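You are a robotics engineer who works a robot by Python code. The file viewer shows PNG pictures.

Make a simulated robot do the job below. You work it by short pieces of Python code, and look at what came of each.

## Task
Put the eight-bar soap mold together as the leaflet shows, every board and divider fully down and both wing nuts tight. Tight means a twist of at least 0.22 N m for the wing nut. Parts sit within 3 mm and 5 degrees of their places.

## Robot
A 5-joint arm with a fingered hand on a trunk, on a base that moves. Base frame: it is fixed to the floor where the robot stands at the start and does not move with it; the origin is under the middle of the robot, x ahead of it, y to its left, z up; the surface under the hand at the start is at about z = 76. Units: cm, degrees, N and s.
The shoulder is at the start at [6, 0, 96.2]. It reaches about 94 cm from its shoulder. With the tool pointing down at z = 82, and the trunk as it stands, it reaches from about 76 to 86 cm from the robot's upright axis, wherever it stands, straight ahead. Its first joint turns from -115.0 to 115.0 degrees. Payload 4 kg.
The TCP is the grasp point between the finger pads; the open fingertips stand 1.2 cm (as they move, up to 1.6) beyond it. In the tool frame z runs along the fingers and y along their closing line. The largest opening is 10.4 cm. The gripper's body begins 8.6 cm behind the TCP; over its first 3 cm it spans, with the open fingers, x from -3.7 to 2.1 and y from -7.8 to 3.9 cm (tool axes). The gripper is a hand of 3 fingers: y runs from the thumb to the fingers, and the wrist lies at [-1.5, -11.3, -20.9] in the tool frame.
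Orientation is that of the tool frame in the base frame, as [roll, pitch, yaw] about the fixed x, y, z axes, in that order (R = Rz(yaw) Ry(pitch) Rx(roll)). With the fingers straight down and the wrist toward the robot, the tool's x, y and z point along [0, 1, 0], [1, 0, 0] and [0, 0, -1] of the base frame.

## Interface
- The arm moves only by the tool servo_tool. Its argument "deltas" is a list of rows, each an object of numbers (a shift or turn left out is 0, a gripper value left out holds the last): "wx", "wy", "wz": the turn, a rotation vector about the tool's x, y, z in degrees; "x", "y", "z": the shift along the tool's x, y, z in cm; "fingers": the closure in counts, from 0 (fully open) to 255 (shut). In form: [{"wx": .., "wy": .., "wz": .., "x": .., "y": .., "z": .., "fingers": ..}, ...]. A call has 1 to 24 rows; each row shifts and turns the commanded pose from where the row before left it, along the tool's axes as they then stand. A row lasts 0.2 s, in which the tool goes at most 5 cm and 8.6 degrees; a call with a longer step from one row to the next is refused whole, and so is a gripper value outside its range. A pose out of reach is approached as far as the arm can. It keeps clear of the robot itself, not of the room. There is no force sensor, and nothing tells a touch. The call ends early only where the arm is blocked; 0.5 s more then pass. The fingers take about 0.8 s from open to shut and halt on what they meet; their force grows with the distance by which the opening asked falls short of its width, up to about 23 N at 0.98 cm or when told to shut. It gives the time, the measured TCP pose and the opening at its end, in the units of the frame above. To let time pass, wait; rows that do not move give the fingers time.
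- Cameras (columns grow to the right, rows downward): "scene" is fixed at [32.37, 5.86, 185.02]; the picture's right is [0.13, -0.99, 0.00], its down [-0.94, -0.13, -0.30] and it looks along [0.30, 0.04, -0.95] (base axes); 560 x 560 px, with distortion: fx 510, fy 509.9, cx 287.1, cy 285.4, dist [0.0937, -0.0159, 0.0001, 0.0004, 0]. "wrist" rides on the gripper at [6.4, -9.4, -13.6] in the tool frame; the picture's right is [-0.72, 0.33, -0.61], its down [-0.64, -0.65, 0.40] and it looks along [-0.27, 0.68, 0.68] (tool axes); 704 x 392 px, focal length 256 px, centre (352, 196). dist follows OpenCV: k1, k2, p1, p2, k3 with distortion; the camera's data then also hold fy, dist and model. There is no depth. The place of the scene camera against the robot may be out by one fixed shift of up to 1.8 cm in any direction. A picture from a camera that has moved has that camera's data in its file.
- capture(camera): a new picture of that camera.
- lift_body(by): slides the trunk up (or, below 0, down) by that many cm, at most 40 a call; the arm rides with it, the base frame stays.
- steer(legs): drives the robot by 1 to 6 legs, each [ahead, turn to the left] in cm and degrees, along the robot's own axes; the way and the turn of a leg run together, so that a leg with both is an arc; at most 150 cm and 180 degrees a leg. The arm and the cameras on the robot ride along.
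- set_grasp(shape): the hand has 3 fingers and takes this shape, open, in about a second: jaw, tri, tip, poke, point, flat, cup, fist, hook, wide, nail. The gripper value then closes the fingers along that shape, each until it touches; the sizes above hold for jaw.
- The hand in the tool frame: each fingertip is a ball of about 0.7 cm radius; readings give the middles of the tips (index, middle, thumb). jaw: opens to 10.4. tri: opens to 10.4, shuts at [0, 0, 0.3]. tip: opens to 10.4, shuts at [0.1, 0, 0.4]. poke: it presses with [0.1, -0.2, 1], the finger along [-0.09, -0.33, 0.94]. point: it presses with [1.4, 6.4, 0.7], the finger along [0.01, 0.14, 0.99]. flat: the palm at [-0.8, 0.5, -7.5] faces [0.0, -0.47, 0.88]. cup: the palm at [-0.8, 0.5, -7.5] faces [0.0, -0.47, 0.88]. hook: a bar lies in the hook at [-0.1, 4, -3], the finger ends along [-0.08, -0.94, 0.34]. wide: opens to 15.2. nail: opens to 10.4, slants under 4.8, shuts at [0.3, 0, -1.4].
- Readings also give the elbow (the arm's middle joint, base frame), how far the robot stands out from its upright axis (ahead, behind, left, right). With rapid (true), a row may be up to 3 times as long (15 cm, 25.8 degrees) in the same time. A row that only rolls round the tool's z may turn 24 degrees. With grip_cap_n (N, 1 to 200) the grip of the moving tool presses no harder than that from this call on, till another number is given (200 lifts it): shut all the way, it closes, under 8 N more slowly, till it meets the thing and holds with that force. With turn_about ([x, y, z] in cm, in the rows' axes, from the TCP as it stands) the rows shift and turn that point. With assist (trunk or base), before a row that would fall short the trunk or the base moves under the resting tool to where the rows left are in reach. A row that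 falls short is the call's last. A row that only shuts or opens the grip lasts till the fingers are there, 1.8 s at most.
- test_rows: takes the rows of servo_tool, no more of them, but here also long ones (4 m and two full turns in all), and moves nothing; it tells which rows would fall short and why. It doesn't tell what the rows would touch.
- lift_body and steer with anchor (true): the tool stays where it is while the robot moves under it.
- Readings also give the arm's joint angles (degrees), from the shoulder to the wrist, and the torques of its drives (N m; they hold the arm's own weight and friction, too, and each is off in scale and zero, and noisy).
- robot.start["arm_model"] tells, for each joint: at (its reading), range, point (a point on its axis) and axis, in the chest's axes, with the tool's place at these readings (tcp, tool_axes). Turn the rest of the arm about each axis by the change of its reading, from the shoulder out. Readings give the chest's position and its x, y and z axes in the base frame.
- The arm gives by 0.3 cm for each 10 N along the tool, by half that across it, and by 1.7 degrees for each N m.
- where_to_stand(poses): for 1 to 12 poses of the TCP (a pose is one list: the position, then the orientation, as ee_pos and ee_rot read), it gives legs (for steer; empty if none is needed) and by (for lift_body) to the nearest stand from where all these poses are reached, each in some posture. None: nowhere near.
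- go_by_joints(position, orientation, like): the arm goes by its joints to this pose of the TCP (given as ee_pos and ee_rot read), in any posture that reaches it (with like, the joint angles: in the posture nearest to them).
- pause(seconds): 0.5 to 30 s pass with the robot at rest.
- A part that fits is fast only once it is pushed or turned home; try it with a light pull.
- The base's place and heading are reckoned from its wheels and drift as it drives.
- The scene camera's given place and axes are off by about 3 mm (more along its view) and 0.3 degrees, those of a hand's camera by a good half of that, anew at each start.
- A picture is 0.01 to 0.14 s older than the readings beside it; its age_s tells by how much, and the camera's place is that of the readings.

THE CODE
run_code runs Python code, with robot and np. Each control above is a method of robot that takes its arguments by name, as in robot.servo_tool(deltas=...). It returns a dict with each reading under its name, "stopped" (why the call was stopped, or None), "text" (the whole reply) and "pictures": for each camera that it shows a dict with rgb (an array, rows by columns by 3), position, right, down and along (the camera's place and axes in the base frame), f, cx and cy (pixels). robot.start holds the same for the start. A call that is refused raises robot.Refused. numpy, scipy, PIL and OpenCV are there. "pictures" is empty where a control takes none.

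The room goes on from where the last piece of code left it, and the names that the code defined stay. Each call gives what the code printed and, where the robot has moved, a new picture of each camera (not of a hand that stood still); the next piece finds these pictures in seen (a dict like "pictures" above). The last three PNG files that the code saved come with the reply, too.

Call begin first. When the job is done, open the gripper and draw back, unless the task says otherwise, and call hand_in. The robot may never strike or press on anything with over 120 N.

Request:
begin()

```text
The code runs in /workdir/runs/start0.
clock: 0.0
ee_pos: [47.55, 2.38, 101.62]
ee_rot: [-180.0, -0.4, 90.4]
grip_width: 10.37
shape: jaw
fingertips: [[0.68, 5.75, 0.28], [-1.07, 5.9, 0.41], [0.01, -5.94, 0.2]]
joint angles: [-1.1, -13.9, 0.0, 122.2, 0.0, 34.7, 0.9]
joint torques: [0.12, -5.82, 0.18, -7.54, 0.02, -0.59, -0.05]
elbow: [1.69, -0.08, 130.11]
trunk travel left (down, up): [-47.5, 51.5]
robot x, y, heading: [-0.14, 0.27, -0.0]
stands out: [55.2, 28.6, 32.6, 32.6]
chest position: [-0.01, -0.02, 96.21]
chest axes: [[1.0, 0.0, 0.0], [0.0, 1.0, -0.0001], [0.0, 0.0001, 1.0]]
at 0 s; pictures: scene, wrist
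```

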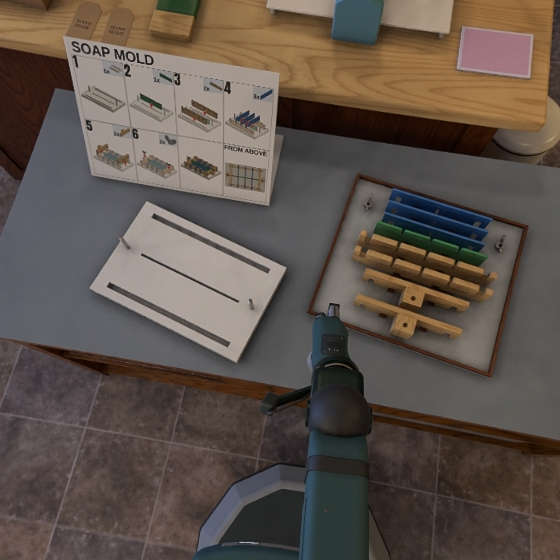

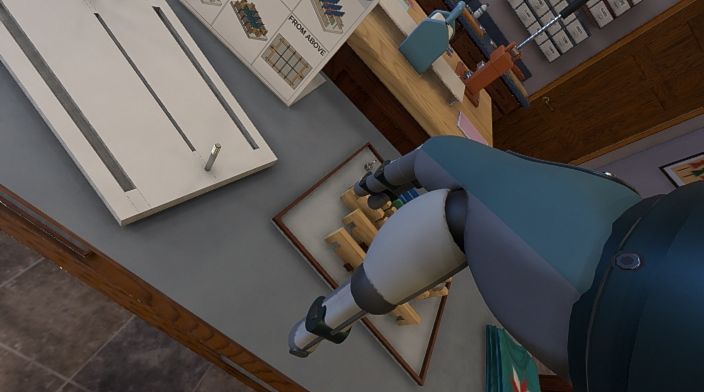

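```python
from PIL import Image
import cv2, json
print(robot.start.keys())
print({k:v for k,v in robot.start.items() if k not in('pictures','text')})
for c,p in robot.start['pictures'].items():
    print(c,{k:v for k,v in p.items() if k!='rgb'})
im=robot.start['pictures']['scene']['rgb']
def crop(im,x0,y0,x1,y1,s,name):
    Image.fromarray(im[y0:y1,x0:x1]).resize((int((x1-x0)*s),int((y1-y0)*s)),Image.LANCZOS).save(name)
crop(im,55,30,295,215,5,'a.png')
crop(im,300,165,540,385,5,'b.png')
crop(im,80,190,300,370,5,'c.png')
```

```text
dict_keys(['stopped', 'text', 'clock', 'ee_pos', 'ee_rot', 'grip_width', 'shape', 'fingertips', 'joint angles', 'joint torques', 'elbow', 'trunk travel left (down, up)', 'robot x, y, heading', 'stands out', 'chest position', 'chest axes', 'pictures', 'arm_model'])
{'stopped': None, 'clock': 0.0, 'ee_pos': [47.55, 2.38, 101.62], 'ee_rot': [-180.0, -0.4, 90.4], 'grip_width': 10.37, 'shape': 'jaw', 'fingertips': [[0.68, 5.75, 0.28], [-1.07, 5.9, 0.41], [0.01, -5.94, 0.2]], 'joint angles': [-1.1, -13.9, 0.0, 122.2, 0.0, 34.7, 0.9], 'joint torques': [0.12, -5.82, 0.18, -7.54, 0.02, -0.59, -0.05], 'elbow': [1.69, -0.08, 130.11], 'trunk travel left (down, up)': [-47.5, 51.5], 'robot x, y, heading': [-0.14, 0.27, -0.0], 'stands out': [55.2, 28.6, 32.6, 32.6], 'chest position': [-0.01, -0.02, 96.21], 'chest axes': [[1.0, 0.0, 0.0], [0.0, 1.0, -0.0001], [0.0, 0.0001, 1.0]], 'arm_model': {'at': [-1.08, -13.94, 0.0, 122.23, 0.0, 34.72, 0.88], 'range': [[-112.0, 112.0], [-18.0, 155.0], [0.0, 0.0], [2.0, 147.0], [0.0, 0.0], [-115.0, 115.0], [-172.0, 172.0]], 'point': [[6.0, -0.01, -9.99], [6.0, -0.01, 0.01], [3.55, -0.05, 9.89], [1.45, -0.1, 33.84], [13.4, 0.13, 33.83], [36.29, 0.56, 26.26], [40.5, 0.64, 20.67]], 'axis': [[0.0, 0.0001, -1.0], [-0.0188, 0.9998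, 0.0001], [0.0, 0.0, 0.0], [-0.0188, 0.9998, 0.0001], [0.0, 0.0, 0.0], [-0.0188, 0.9998, 0.0001], [0.6016, 0.0114, -0.7987]], 'slides': [False, False, False, False, False, False, False], 'tcp': [47.62, 2.34, 5.35], 'tool_axes': [[-0.0065, 0.9999, 0.0093], [1.0, 0.0065, -0.0002], [-0.0002, 0.0093, -1.0]]}}
scene {'position': array([ 32.37,   5.86, 185.02]), 'right': array([ 0.1341, -0.991 ,  0.    ]), 'down': array([-0.9449, -0.1278, -0.3013]), 'along': array([ 0.2986,  0.0404, -0.9535]), 'f': 510.0, 'cx': 287.1, 'cy': 285.4, 'fy': 509.9, 'dist': array([ 0.0937, -0.0159,  0.0001,  0.0004,  0.    ]), 'model': 'radial', 'age_s': 0.097}
wrist {'position': array([ 38.27,   8.53, 115.19]), 'right': array([ 0.331 , -0.7213,  0.6084]), 'down': array([-0.6479, -0.6425, -0.4093]), 'along': array([ 0.6861, -0.2587, -0.68  ]), 'f': 256.3, 'cx': 352.0, 'cy': 196.0, 'age_s': 0.101}
at 0 s; pictures: a.png, b.png, c.png
```

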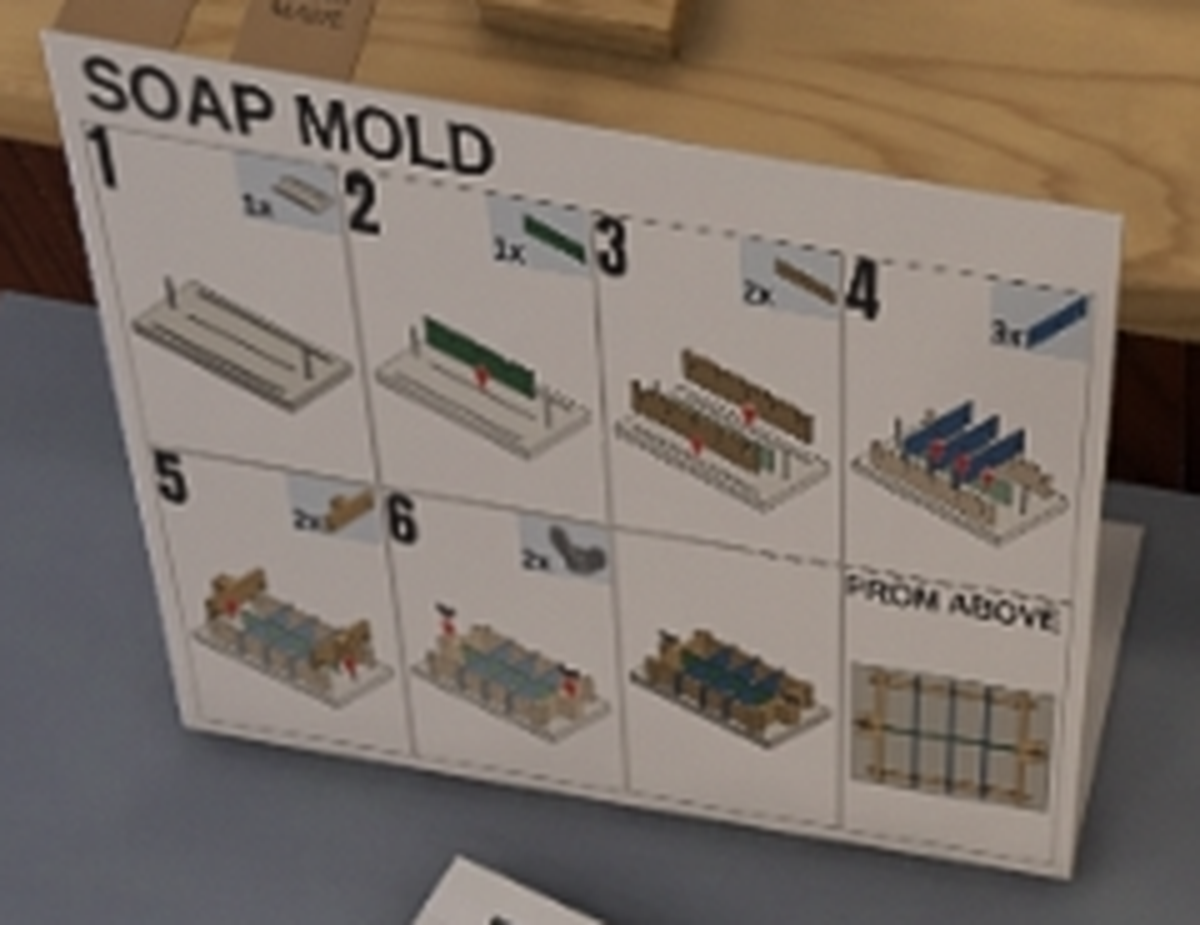

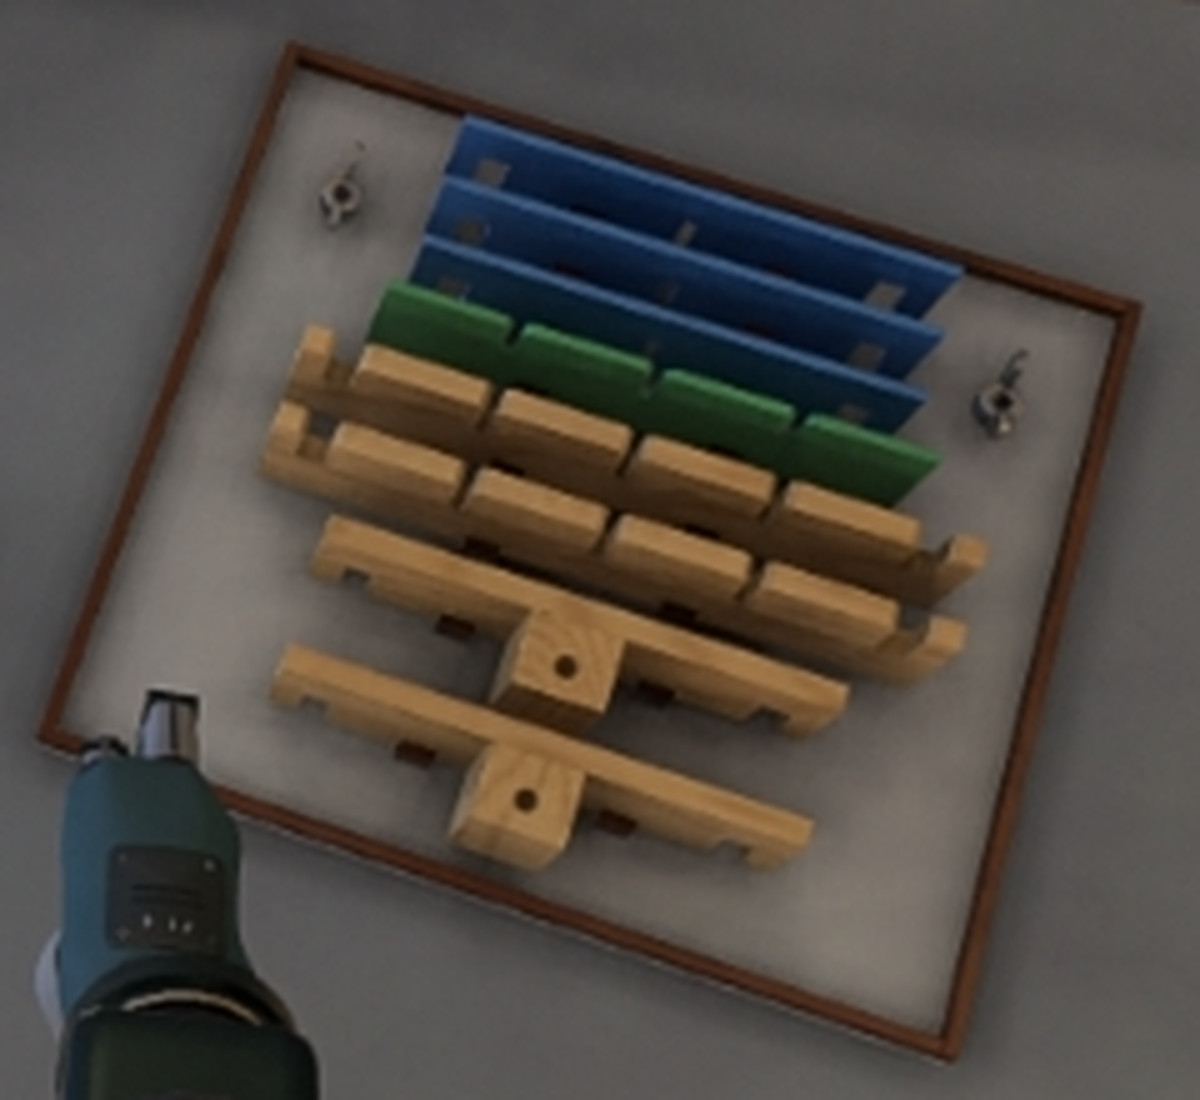

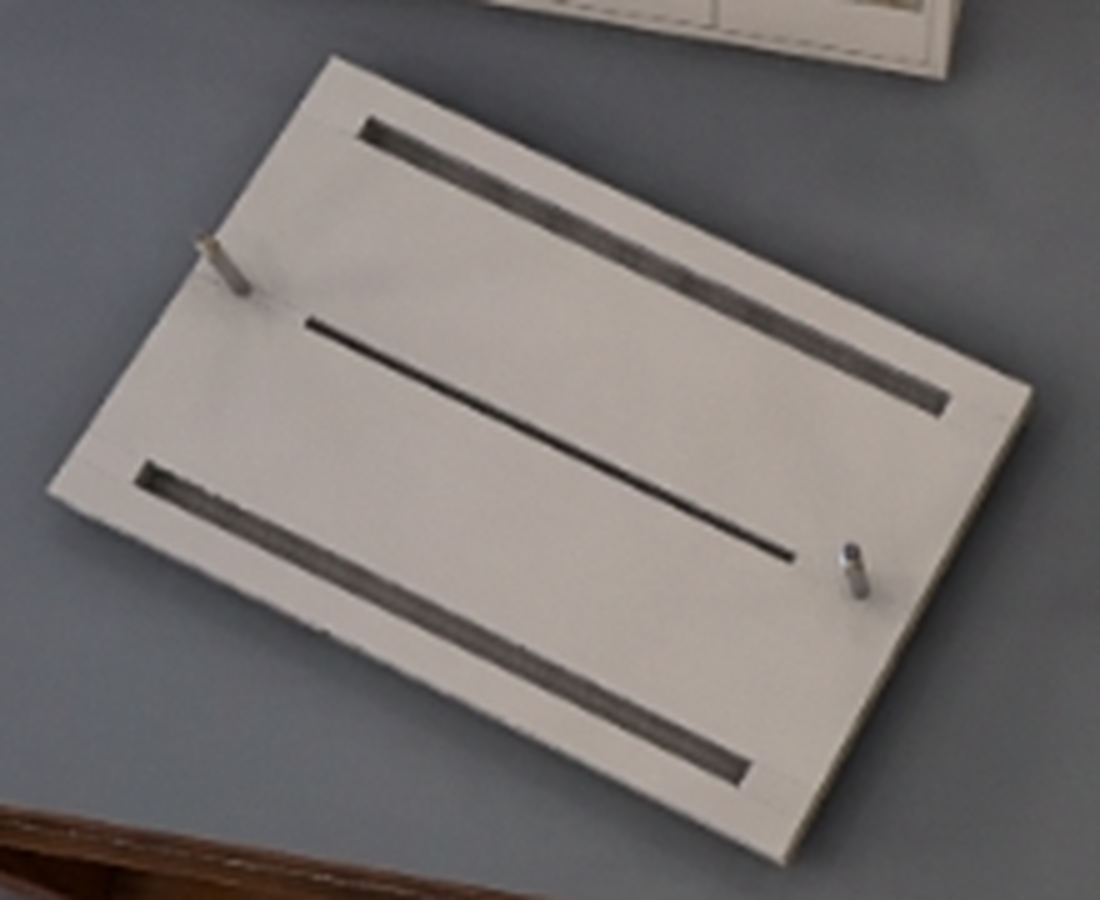

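```python
import time
from scipy.spatial.transform import Rotation as Rot
from scipy.optimize import least_squares
np.set_printoptions(precision=3,suppress=True,linewidth=150)
def ray(cam,u,v):
    if 'dist' in cam and cam['dist'] is not None:
        K=np.array([[cam['f'],0,cam['cx']],[0,cam.get('fy',cam['f']),cam['cy']],[0,0,1.]])
        x,y=cv2.undistortPoints(np.array([[[u,v]]],float),K,np.array(cam['dist'],float))[0,0]
    else:
        x,y=(u-cam['cx'])/cam['f'],(v-cam['cy'])/cam['f']
    d=np.array(cam['right'])*x+np.array(cam['down'])*y+np.array(cam['along'])
    return np.array(cam['position'],float),d/np.linalg.norm(d)
def onz(cam,u,v,z):
    o,d=ray(cam,u,v); return o+d*(z-o[2])/d[2]
def proj(cam,P):
    P=np.atleast_2d(np.array(P,float))-cam['position']
    z=P@cam['along']; x=P@cam['right']/z; y=P@cam['down']/z
    if 'dist' in cam and cam['dist'] is not None:
        k1,k2,p1,p2,k3=cam['dist']; r2=x*x+y*y; s=1+k1*r2+k2*r2**2+k3*r2**3
        x,y=x*s+2*p1*x*y+p2*(r2+2*x*x), y*s+p1*(r2+2*y*y)+2*p2*x*y
    return np.stack([cam['f']*x+cam['cx'],cam.get('fy',cam['f'])*y+cam['cy']],1)
S0=robot.start['pictures']['scene']; W0=robot.start['pictures']['wrist']
def c5(x0,y0,u,v,s=5): return (x0+u/s,y0+v/s)
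for n,(u,v) in dict(a=(333,56),b=(1033,388),c=(787,860),d=(48,490),g0=(307,322),g1=(795,557),s0=(243,292),s1=(860,594),f0=(367,128),f1=(945,405),n0=(143,473),n1=(745,774)).items():
    print(n,onz(S0,*c5(80,190,u,v),77.8))
for n,(u,v) in dict(t0=(292,43),t1=(1142,303),t2=(955,1060),t3=(38,738)).items():
    print(n,onz(S0,*c5(300,165,u,v),77))
for n,(u,v) in dict(b0=(468,118),b1=(963,268),g0=(393,283),g1=(940,458),e0=(290,650),e1=(812,825),n0=(341,195),n1=(1001,403)).items():
    print(n,onz(S0,*c5(300,165,u,v),81 if n[0]!='n' else 77.5))
for n,(u,v) in dict(f0=(0,337),f1=(280,388),f2=(560,431),b0=(55,89),b1=(560,172),l=(0,235),lf0=(92,175),lf1=(270,205),lf2=(283,135)).items():
    print(n,onz(S0,u,v,76))
AM=robot.start['arm_model']
def FKc(q):
    # chest frame
    R=np.array(AM['tool_axes']).T; p=np.array(AM['tcp'],float)
    for i in range(6,-1,-1):
        ax=np.array(AM['axis'][i],float)
        if np.linalg.norm(ax)<0.5: continue
        ax/=np.linalg.norm(ax)
        Ri=Rot.from_rotvec(ax*np.radians(q[i]-AM['at'][i])).as_matrix(); pt=np.array(AM['point'][i])
        p=Ri@(p-pt)+pt; R=Ri@R
    return p,R
print(FKc(AM['at']))
print(np.array(AM['tool_axes'])@np.array(AM['axis'][6]))
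```

```text
a [81.773 45.218 77.8  ]
b [70.057 11.071 77.8  ]
c [47.835 18.482 77.8  ]
d [59.606 52.861 77.8  ]
g0 [68.778 43.592 77.8  ]
g1 [60.912 20.311 77.8  ]
s0 [69.795 46.695 77.8  ]
s1 [59.642 17.244 77.8  ]
f0 [78.436 42.941 77.8  ]
f1 [68.737 14.843 77.8  ]
n0 [60.905 49.041 77.8  ]
n1 [51.194 20.848 77.8  ]
t0 [96.016 -2.585 77.   ]
t1 [ 87.54  -41.646  77.   ]
t2 [ 52.16  -34.013  77.   ]
t3 [60.625  5.166 77.   ]
b0 [ 90.889 -10.486  81.   ]
b1 [ 86.232 -32.357  81.   ]
g0 [82.366 -7.842 81.   ]
g1 [ 77.155 -31.594  81.   ]
e0 [64.845 -4.93  81.   ]
e1 [ 60.242 -26.777  81.   ]
n0 [88.165 -5.551 77.5  ]
n1 [ 81.64 -35.42  77.5 ]
f0 [47.009 69.184 76.   ]
f1 [43.911  8.929 76.   ]
f2 [ 43.568 -47.676  76.   ]
b0 [109.257  74.139  76.   ]
b1 [102.654 -49.049  76.   ]
l [69.64  76.143 76.   ]
lf0 [87.459 59.872 76.   ]
lf1 [85.641 17.129 76.   ]
lf2 [104.696  16.662  76.   ]
(array([47.62,  2.34,  5.35]), array([[-0.006,  1.   , -0.   ],
       [ 1.   ,  0.006,  0.009],
       [ 0.009, -0.   , -1.   ]]))
[0.    0.602 0.799]
at 0 s; pictures: none, as the robot has not moved
```

```python
ST={}
LOG=[]
def upd(r):
    global ST
    ST=dict(p=np.array(r['ee_pos'],float),R=Rot.from_euler('xyz',r['ee_rot'],degrees=True).as_matrix(),q=np.array(r['joint angles'],float),
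            cp=np.array(r['chest position'],float),cR=np.array(r['chest axes'],float).T,base=np.array(r['robot x, y, heading'],float),w=r['grip_width'],tq=np.array(r['joint torques']),tips=np.array(r['fingertips']),r=r)
    LOG.append({k:v for k,v in ST.items() if k!='r'})
    return r
def show():
    r=ST['r']; print('t',r['clock'],'p',r['ee_pos'],'rot',r['ee_rot'],'w',r['grip_width'],'q',r['joint angles'],'tq',r['joint torques'],'base',r['robot x, y, heading'],'chest',r['chest position'],'stopped',r['stopped'])
upd(robot.start)
def FK(q,cp=None,cR=None):
    cp=ST['cp'] if cp is None else cp; cR=ST['cR'] if cR is None else cR
    p,R=FKc(q); 
    U,_,Vt=np.linalg.svd(cR@R)
    return cp+cR@p,U@Vt
IDX=[0,1,3,5,6]
def q7(x):
    q=np.zeros(7); q[IDX]=x; return q
def eul(R): return Rot.from_matrix(R).as_euler('xyz',degrees=True)
def Rz(a): return Rot.from_euler('z',a,degrees=True).as_matrix()
CAMP=np.array([6.4,-9.4,-13.6])
Rw=ST['R']; 
CAMP=Rw.T@(W0['position']-ST['p']); CAMR=Rw.T@np.stack([W0['right'],W0['down'],W0['along']],1)
print(CAMP,CAMR.T)
def camof(p,R):
    A=R@CAMR
    return dict(position=p+R@CAMP,right=A[:,0],down=A[:,1],along=A[:,2],f=256.3,cx=352.,cy=196.)
def goq(q):
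    p,R=FK(q)
    r=robot.go_by_joints(position=p.tolist(),orientation=eul(R).tolist(),like=list(map(float,q)))
    upd(r); show(); return r
def snap(c='wrist'):
    r=robot.capture(camera=c)
    return r['pictures'][c]
def save(cam,name,s=2):
    im=cam['rgb']; Image.fromarray(im).resize((im.shape[1]*s,im.shape[0]*s),Image.LANCZOS).save(name)
for q in [[-60,-13.9,0,122.2,0,34.7,0.9],[-60,-13.9,0,122.2,0,34.7,60],[-60,-13.9,0,122.2,0,34.7,-60],[-80,20,0,110,0,-20,0],[-80,20,0,110,0,0,60],[-80,20,0,110,0,0,-60]]:
    p,R=FK(np.array(q,float)); c=camof(p,R); print(q,p,c['position'],c['along'])
r=upd(robot.lift_body(by=10)); show()
print(r['text'])
```

```text
[  6.309  -9.237 -13.526] [[-0.719  0.326 -0.613]
 [-0.641 -0.652  0.405]
 [-0.268  0.684  0.678]]
[-60, -13.9, 0, 122.2, 0, 34.7, 0.9] [ 25.474  36.852 101.559] [ 15.441  32.07  115.144] [ 0.575  0.454 -0.681]
[-60, -13.9, 0, 122.2, 0, 34.7, 60] [ 24.745  40.084 103.394] [ 19.996  36.847 119.979] [ 0.442  0.257 -0.86 ]
[-60, -13.9, 0, 122.2, 0, 34.7, -60] [ 28.997  35.217 101.82 ] [ 18.738  25.082 111.827] [ 0.42   0.698 -0.58 ]
[-80, 20, 0, 110, 0, -20, 0] [15.892 64.829 95.527] [  7.052  51.041 101.84 ] [ 0.428  0.882 -0.196]
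[-80, 20, 0, 110, 0, 0, 60] [13.073 62.104 91.415] [  9.093  53.894 106.41 ] [ 0.359  0.572 -0.738]
[-80, 20, 0, 110, 0, 0, -60] [18.803 59.386 89.411] [12.301 44.488 96.033] [ 0.175  0.908 -0.382]
t 1.8 p [47.66, 2.31, 111.31] rot [-180.0, -0.4, 90.4] w 10.37 q [-1.1, -14.0, 0.0, 122.2, 0.0, 34.9, 0.9] tq [0.27, -6.36, 0.17, -7.76, 0.02, -0.5, -0.07] base [-0.14, 0.27, -0.0] chest [0.08, -0.11, 106.02] stopped None
clock: 1.8
ee_pos: [47.66, 2.31, 111.31]
ee_rot: [-180.0, -0.4, 90.4]
grip_width: 10.37
shape: jaw
fingertips: [[0.68, 5.75, 0.28], [-1.07, 5.9, 0.41], [0.01, -5.94, 0.2]]
joint angles: [-1.1, -14.0, 0.0, 122.2, 0.0, 34.9, 0.9]
joint torques: [0.27, -6.36, 0.17, -7.76, 0.02, -0.5, -0.07]
elbow: [1.47, -0.13, 139.55]
trunk travel left (down, up): [-57.5, 41.5]
robot x, y, heading: [-0.14, 0.27, -0.0]
stands out: [55.2, 28.6, 32.6, 32.6]
chest position: [0.08, -0.11, 106.02]
chest axes: [[1.0, 0.0, 0.0], [0.0, 1.0, -0.0001], [0.0, 0.0001, 1.0]]
at 2 s; pictures: scene, wrist
```

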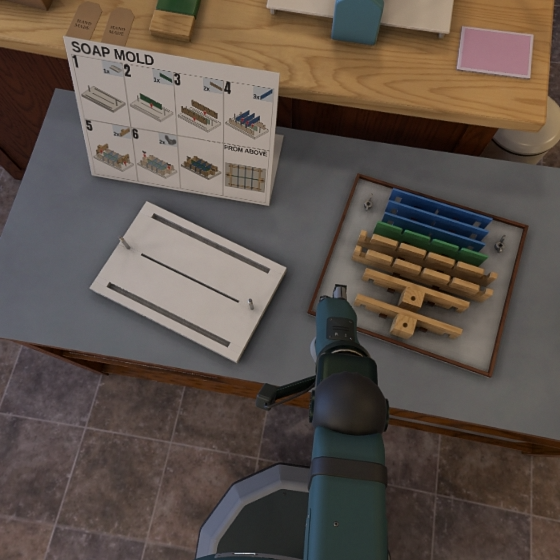

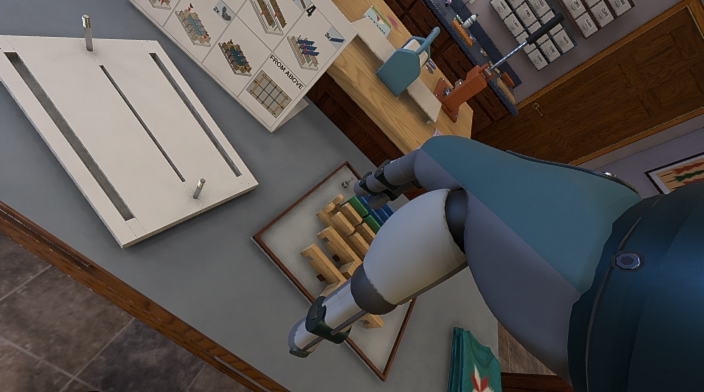

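```python
goq(np.array([-75,-5,0,120,0,-10,20.]))
save(snap(),'a.png')
```

```text
t 4.6 p [18.23, 55.15, 119.72] rot [142.9, -19.5, 159.4] w 10.36 q [-74.8, -5.1, 0.0, 120.2, 0.0, -10.2, 20.1] tq [-0.3, -8.69, 0.26, -7.5, 0.05, -1.03, -0.01] base [-0.14, 0.27, -0.0] chest [0.08, -0.1, 106.02] stopped None
at 5 s; pictures: scene, wrist, a.png
```

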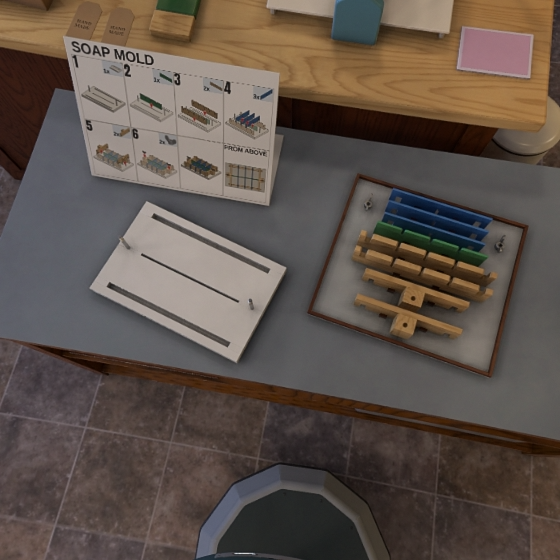

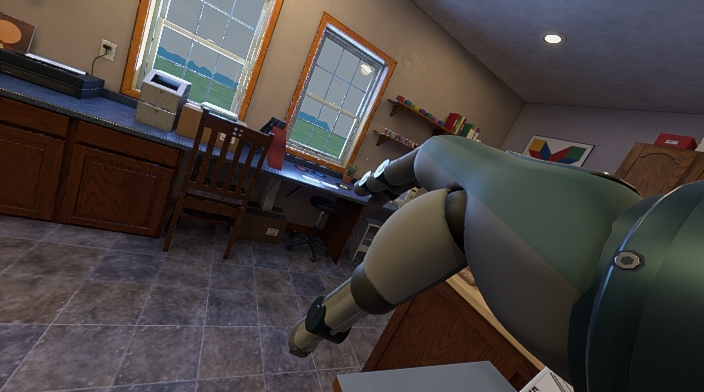

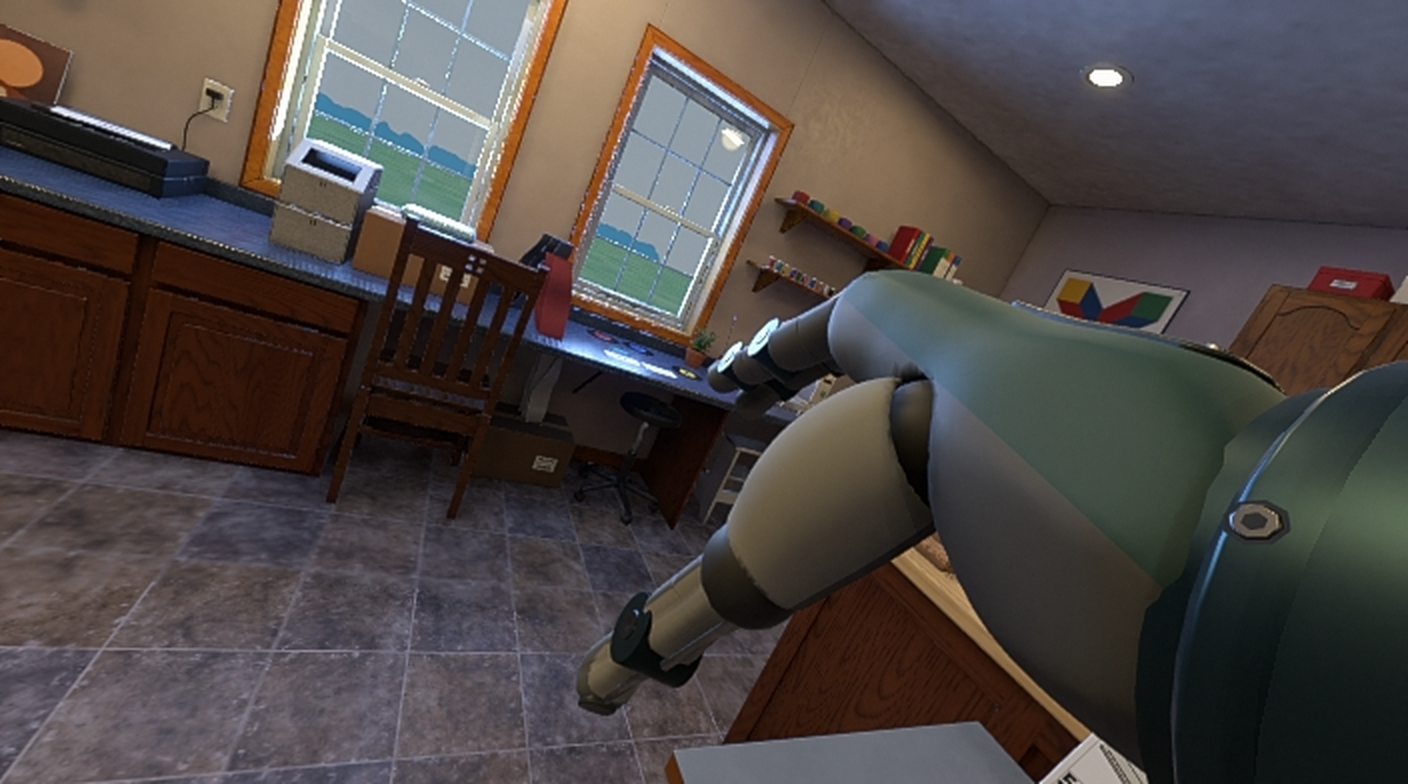

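```python
S1=seen['scene']
for q in ([-85,35,0,100,0,30,90.],[-85,35,0,100,0,30,-90.],[-85,35,0,100,0,30,0.]):
    p,R=FK(np.array(q)); c=camof(p,R); print(p,c['position'],c['along'],c['right'],proj(c,[[45,70,0],[45,70,76],[45,0,0]]).ravel())
```

```text
[ 7.598 57.767 86.899] [  8.521  59.555 104.335] [ 0.137 -0.024 -0.99 ] [ 0.56  -0.823  0.098] [355.891 135.685 422.823 -61.456 490.306 229.427]
[14.378 54.245 86.117] [ 12.717  44.022 100.288] [-0.094  0.516 -0.851] [-0.573  0.671  0.47 ] [223.034 240.854 249.046 480.294 -56.959 107.989]
[ 9.186 52.74  85.594] [  2.595  49.807 101.596] [ 0.3    0.356 -0.885] [0.763 0.467 0.447] [343.618 245.525 534.747 263.882 242.481 430.996]
at 5 s; pictures: none, as the robot has not moved
```

```python
goq(np.array([-85,35,0,100,0,30,0.]))
upd(robot.lift_body(by=-35)); show()
Wu=snap(); save(Wu,'a.png')
```

```text
t 6.5 p [9.16, 52.72, 85.48] rot [-158.1, 0.0, 175.0] w 10.36 q [-84.9, 34.9, 0.0, 100.4, 0.0, 29.7, -0.1] tq [0.24, -18.21, 0.26, -6.38, 0.0, -0.21, -0.13] base [-0.14, 0.27, -0.0] chest [0.08, -0.11, 106.02] stopped None
t 11.3 p [9.28, 52.85, 50.6] rot [-158.1, 0.0, 175.0] w 10.36 q [-84.9, 34.9, 0.0, 100.4, 0.0, 29.7, -0.2] tq [0.15, -17.81, 0.18, -6.04, 0.04, -0.31, -0.07] base [-0.14, 0.27, -0.0] chest [-0.07, 0.02, 71.07] stopped None
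at 11 s; pictures: scene, wrist, a.png
```

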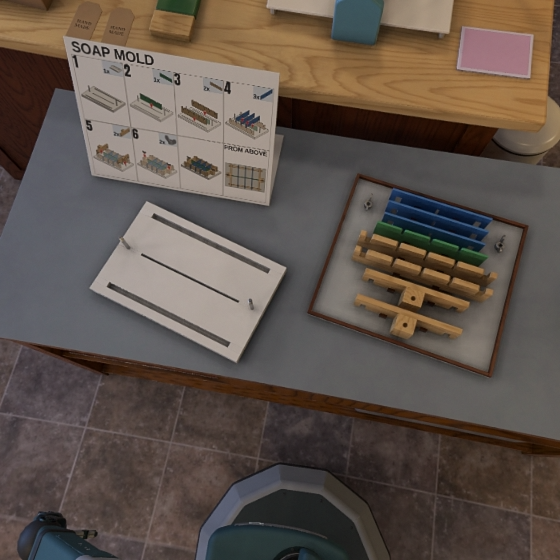

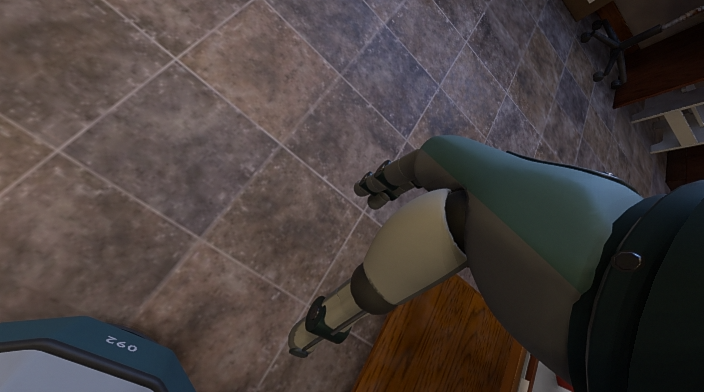

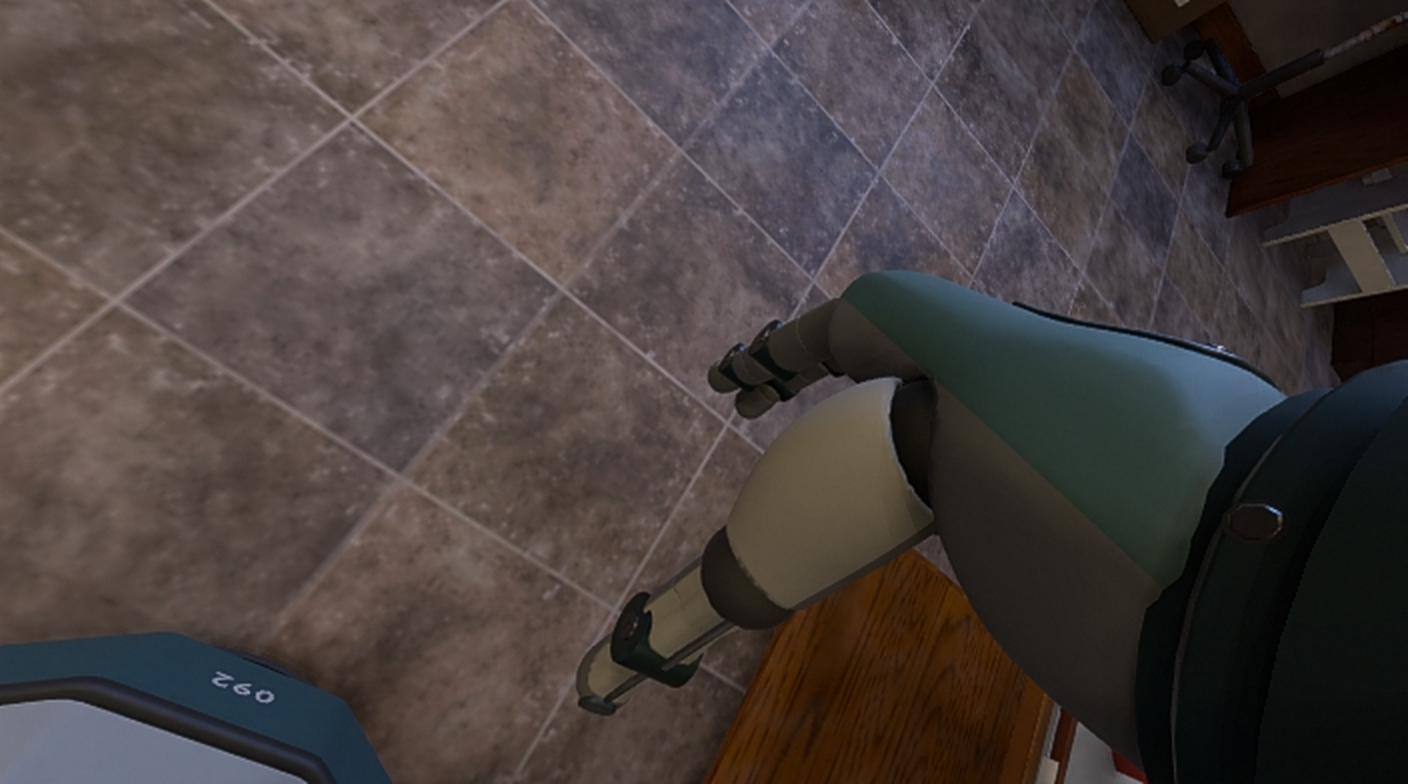

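```python
for j7 in (100,130,160,-130,-160):
    p,R=FK(np.array([-85,35,0,100,0,30,j7])); c=camof(p,R); print(j7,p,proj(c,[[45,70,0],[45,30,30],[45,0,0],[60,0,20]]).ravel())
goq(np.array([-85,35,0,100,0,30,-150.]))
Wu=snap(); save(Wu,'a.png')
```

```text
100 [ 7.812 58.429 52.107] [353.943  82.539 581.255  97.219 571.771 188.242 680.151 117.842]
130 [ 9.399 59.576 52.451] [292.62   62.484 524.004 -43.295 554.161  48.628 641.187 -88.596]
160 [11.372 59.799 52.556] [ 225.063   77.185  391.619 -172.336  474.103  -93.983  502.794 -333.875]
-130 [14.593 56.878 51.852] [ 167.123  223.525 -193.13   -79.564  -55.271 -234.25  -902.301 -758.667]
-160 [13.691 58.594 52.289] [ 165.054  151.084   71.664 -235.115  230.917 -244.642  -28.51  -706.849]
t 14.5 p [14.18, 58.12, 52.14] rot [-130.1, 7.4, -34.1] w 10.36 q [-85.1, 35.1, 0.0, 100.0, 0.0, 29.9, -149.9] tq [-0.3, -17.96, 0.17, -5.99, 0.04, -0.05, -0.08] base [-0.14, 0.27, -0.0] chest [-0.07, 0.03, 71.07] stopped None
at 14 s; pictures: scene, wrist, a.png
```

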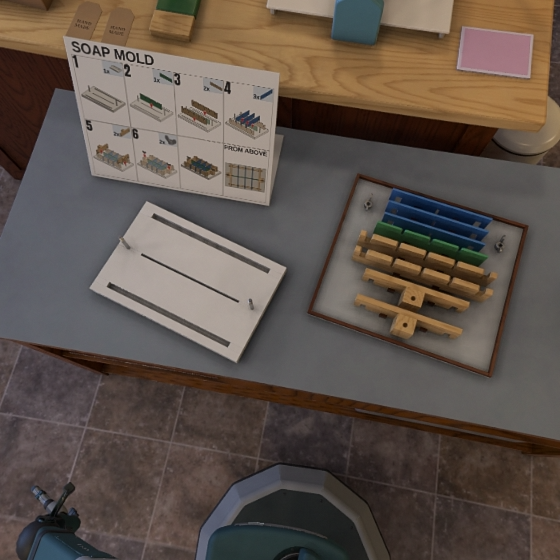

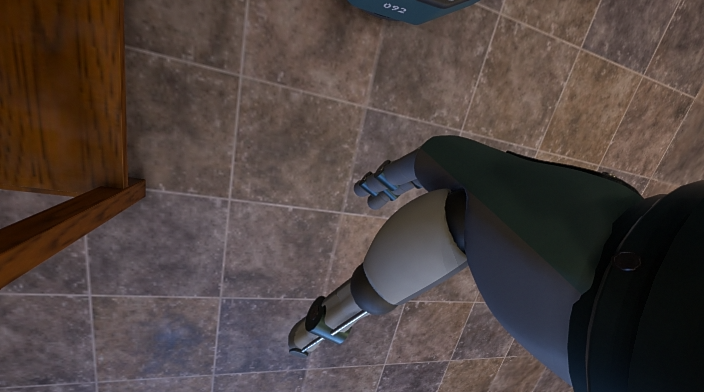

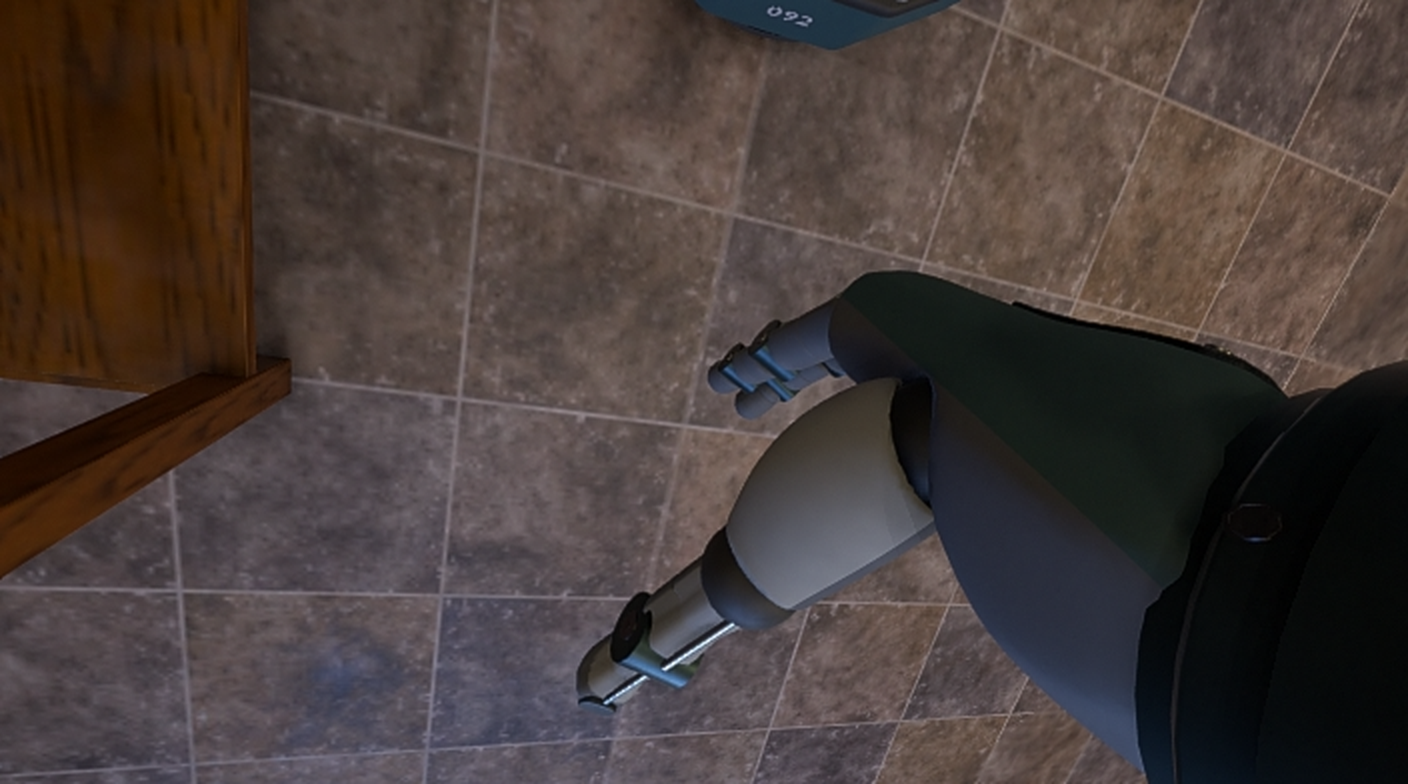

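```python
print(onz(Wu,145,180,0),onz(Wu,145,196,0))
for z in (10,15,20,25): print(z,onz(Wu,127,186,z),onz(Wu,124,0,z), onz(Wu,417,24,z))
print(onz(S1,110,375,0))
for z in (10,20,30):
    print(z,[onz(S1,u,v,z)[:2] for u,v in [(197,552),(200,528),(234,483),(279,463),(320,470),(353,488),(383,535)]])
save(S1,'a.png',3)
upd(robot.lift_body(by=35)); show()
goq(np.array([-85,0,0,110,0,30,0.]))
```

```text
[48.339 71.409  0.   ] [48.532 75.365  0.   ]
10 [46.975 69.734 10.   ] [45.323 37.921 10.   ] [-5.843 28.817 10.   ]
15 [44.495 67.975 15.   ] [42.987 38.948 15.   ] [-3.698 30.642 15.   ]
20 [42.014 66.216 20.   ] [40.651 39.975 20.   ] [-1.553 32.466 20.   ]
25 [39.533 64.457 25.   ] [38.315 41.002 25.   ] [ 0.593 34.291 25.   ]
[48.702 71.705  0.   ]
10 [array([-0.216, 28.95 ]), array([ 6.173, 29.32 ]), array([19.893, 21.151]), array([27.563,  7.844]), array([27.29 , -5.423]), array([ 23.547, -16.295]), array([ 11.867, -26.452])]
20 [array([ 1.646, 27.631]), array([ 7.67, 27.98]), array([20.606, 20.277]), array([27.837,  7.731]), array([27.58 , -4.778]), array([ 24.051, -15.029]), array([ 13.039, -24.606])]
30 [array([ 3.508, 26.312]), array([ 9.167, 26.639]), array([21.319, 19.404]), array([28.112,  7.617]), array([27.87 , -4.133]), array([ 24.555, -13.763]), array([ 14.21, -22.76])]
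t 19.2 p [14.1, 58.2, 87.1] rot [-130.1, 7.5, -34.3] w 10.36 q [-85.1, 35.0, 0.0, 99.9, 0.0, 30.2, -149.8] tq [0.14, -18.96, 0.21, -6.07, 0.05, -0.04, -0.12] base [-0.14, 0.27, -0.0] chest [0.06, 0.0, 105.93] stopped None
t 22.4 p [8.97, 50.77, 110.99] rot [177.2, 0.1, 175.1] w 10.36 q [-85.0, 0.1, 0.0, 109.9, 0.0, 30.2, -0.1] tq [0.65, -9.83, 0.19, -7.21, 0.0, -0.68, 0.0] base [-0.14, 0.27, -0.0] chest [0.06, -0.01, 105.94] stopped None
at 22 s; pictures: scene, wrist, a.png
```

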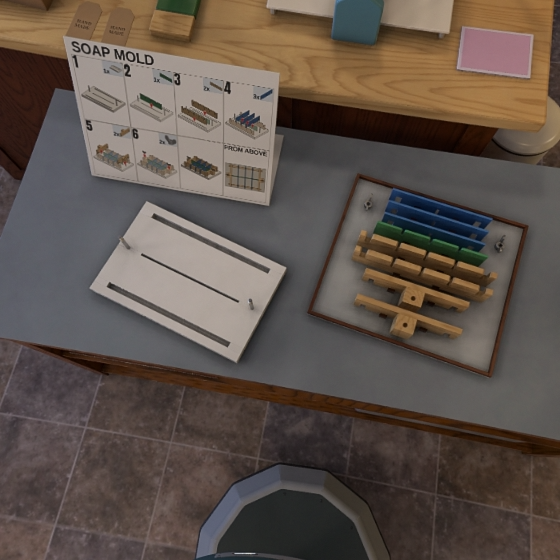

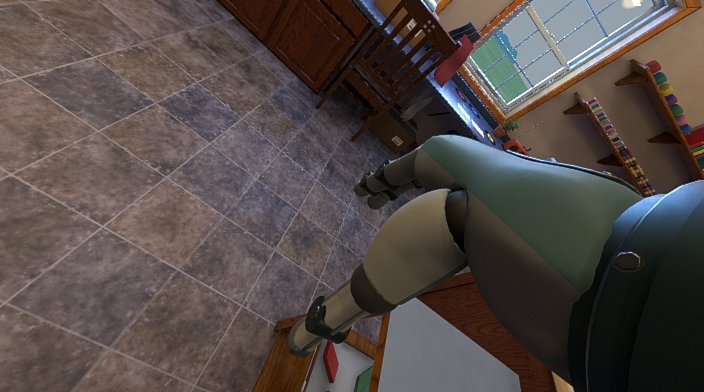

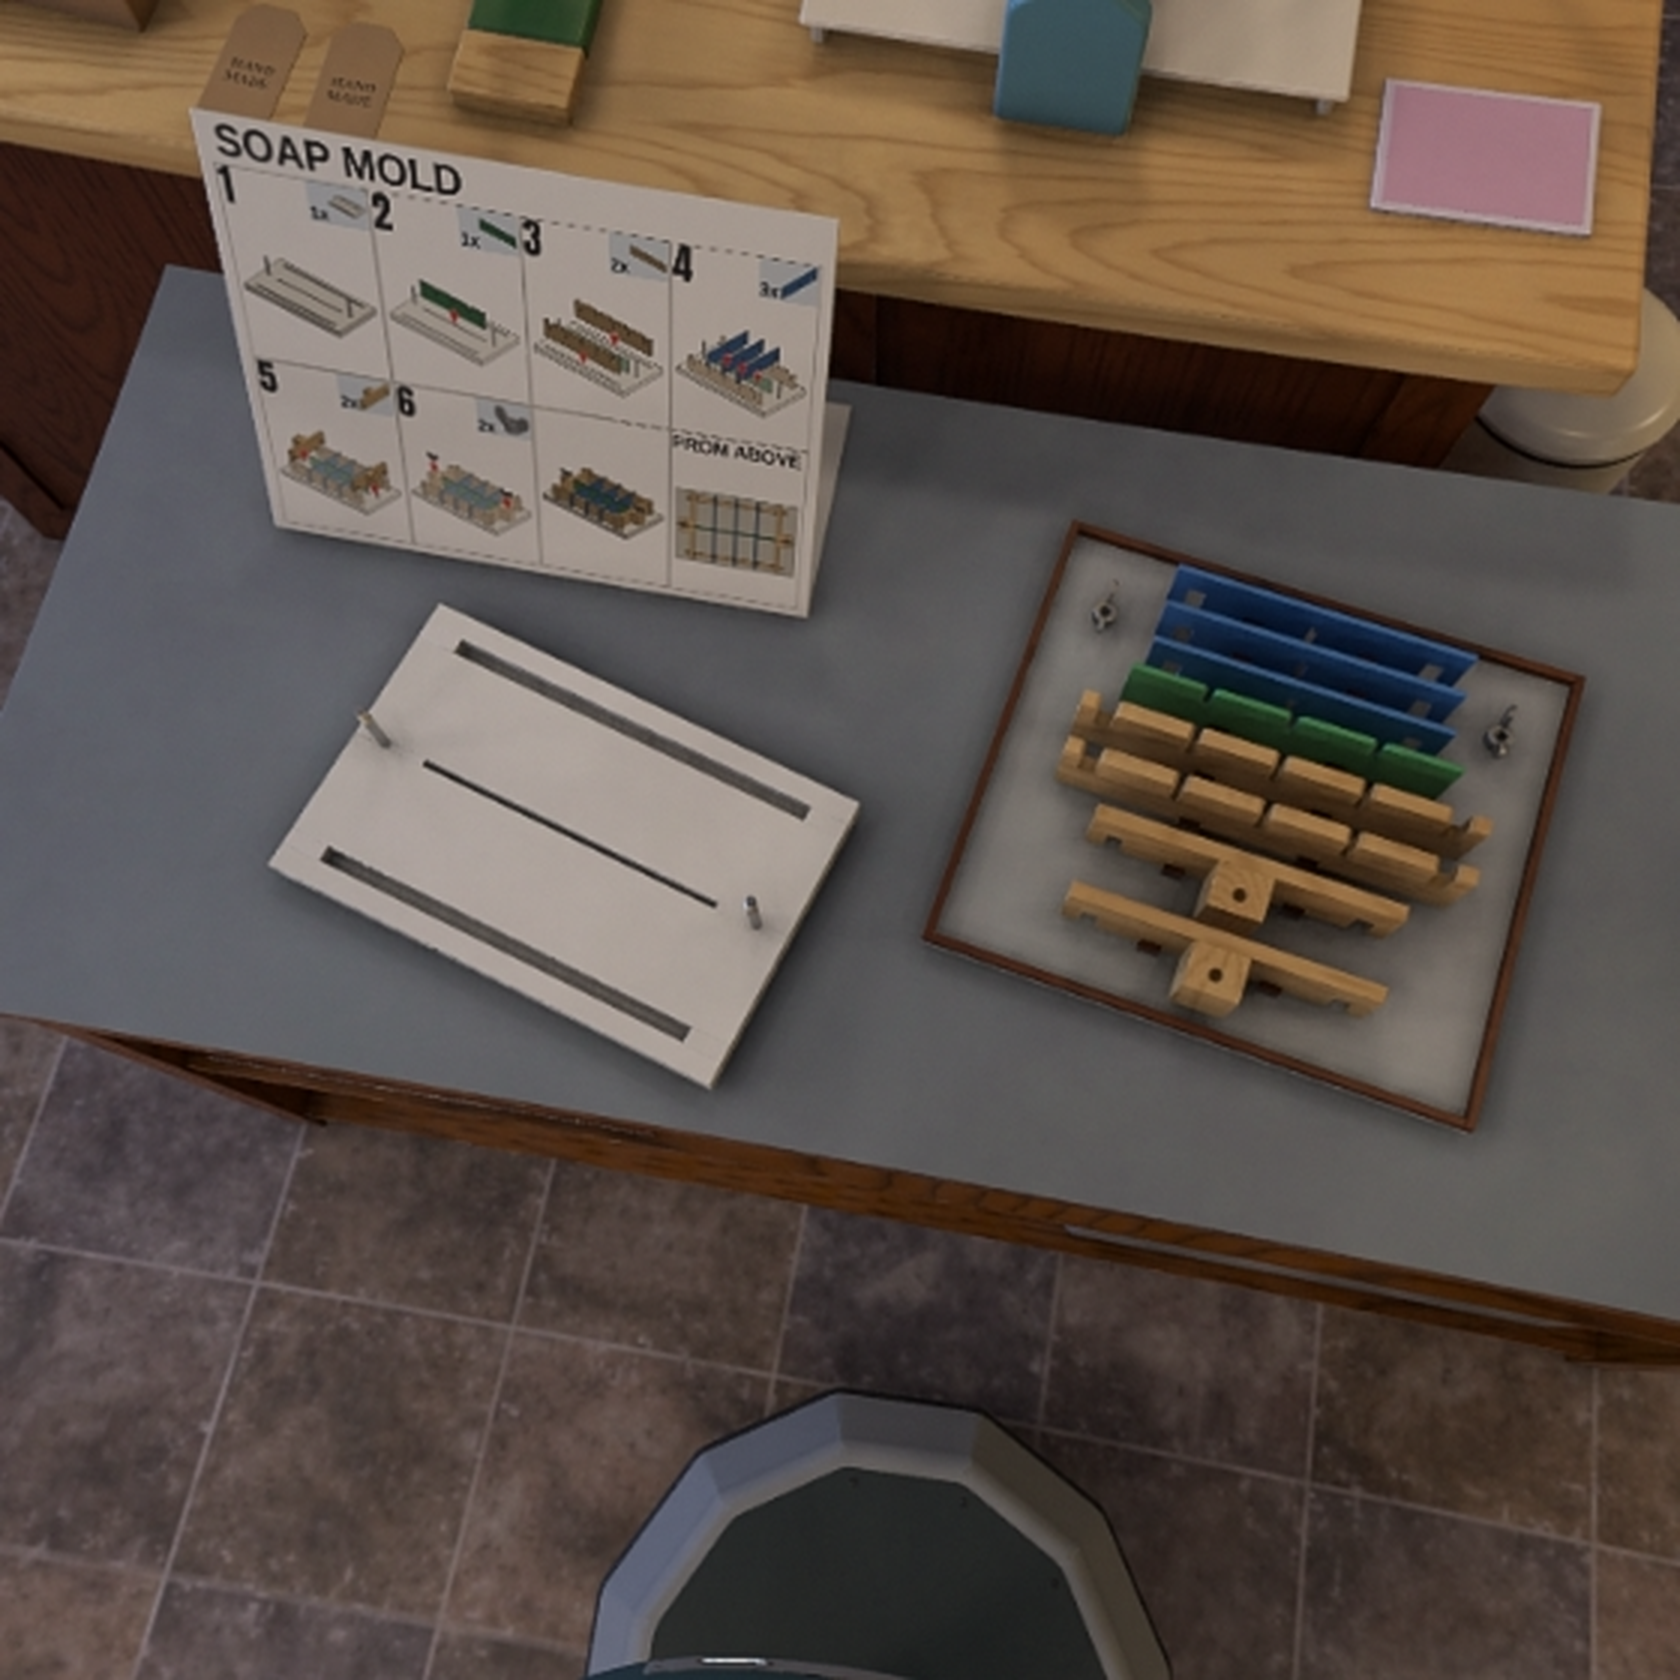

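```python
LO=np.array([-112,-18,2,-115,-172.]); HI=np.array([112,155,147,115,172.])
def viewq(T,campos,uv=(200,196),q0=None,zmin=92,wpos=1.0):
    T=np.array(T,float); best=None
    for j7 in (-120,-60,0,60,120):
        def f(x):
            p,R=FK(q7(x)); c=camof(p,R)
            d=T-c['position']; d=d/np.linalg.norm(d)
            _,e=ray(c,*uv)
            return np.r_[(c['position']-campos)*wpos,(d-e)*40,3*max(0,zmin-p[2]),x[4]*0.003]
        s=least_squares(f,[-20,20,90,10,j7],bounds=(LO+2,HI-2))
        if best is None or s.cost<best.cost: best=s
    q=q7(best.x); p,R=FK(q); c=camof(p,R)
    print('q',q,'tcp',p,'cam',c['position'],'uv',proj(c,T),'cost',best.cost)
    return q
VIEWS={}
def grab(name):
    r=robot.capture(camera='wrist'); c=dict(r['pictures']['wrist'])
    c['st']={k:v for k,v in ST.items() if k!='r'}
    VIEWS[name]=c; return c
q=viewq([91,42,90],[60,40,105],uv=(220,170))
goq(q); save(grab('leaf1'),'a.png')
```

```text
q [ -36.062   48.915    0.      67.549    0.      -0.143 -127.494] tcp [ 75.314  45.807 103.388] cam [ 63.402  33.132 105.739] uv [[182.462 176.589]] cost 39.70545662940798
t 25.2 p [75.23, 45.73, 103.41] rot [-92.0, 45.4, -83.9] w 10.36 q [-36.0, 49.0, 0.0, 67.5, 0.0, -0.2, -127.4] tq [0.55, -23.73, 0.14, -7.76, 0.02, -0.59, -0.09] base [-0.14, 0.27, -0.0] chest [0.05, -0.01, 105.94] stopped None
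at 25 s; pictures: scene, wrist, a.png
```

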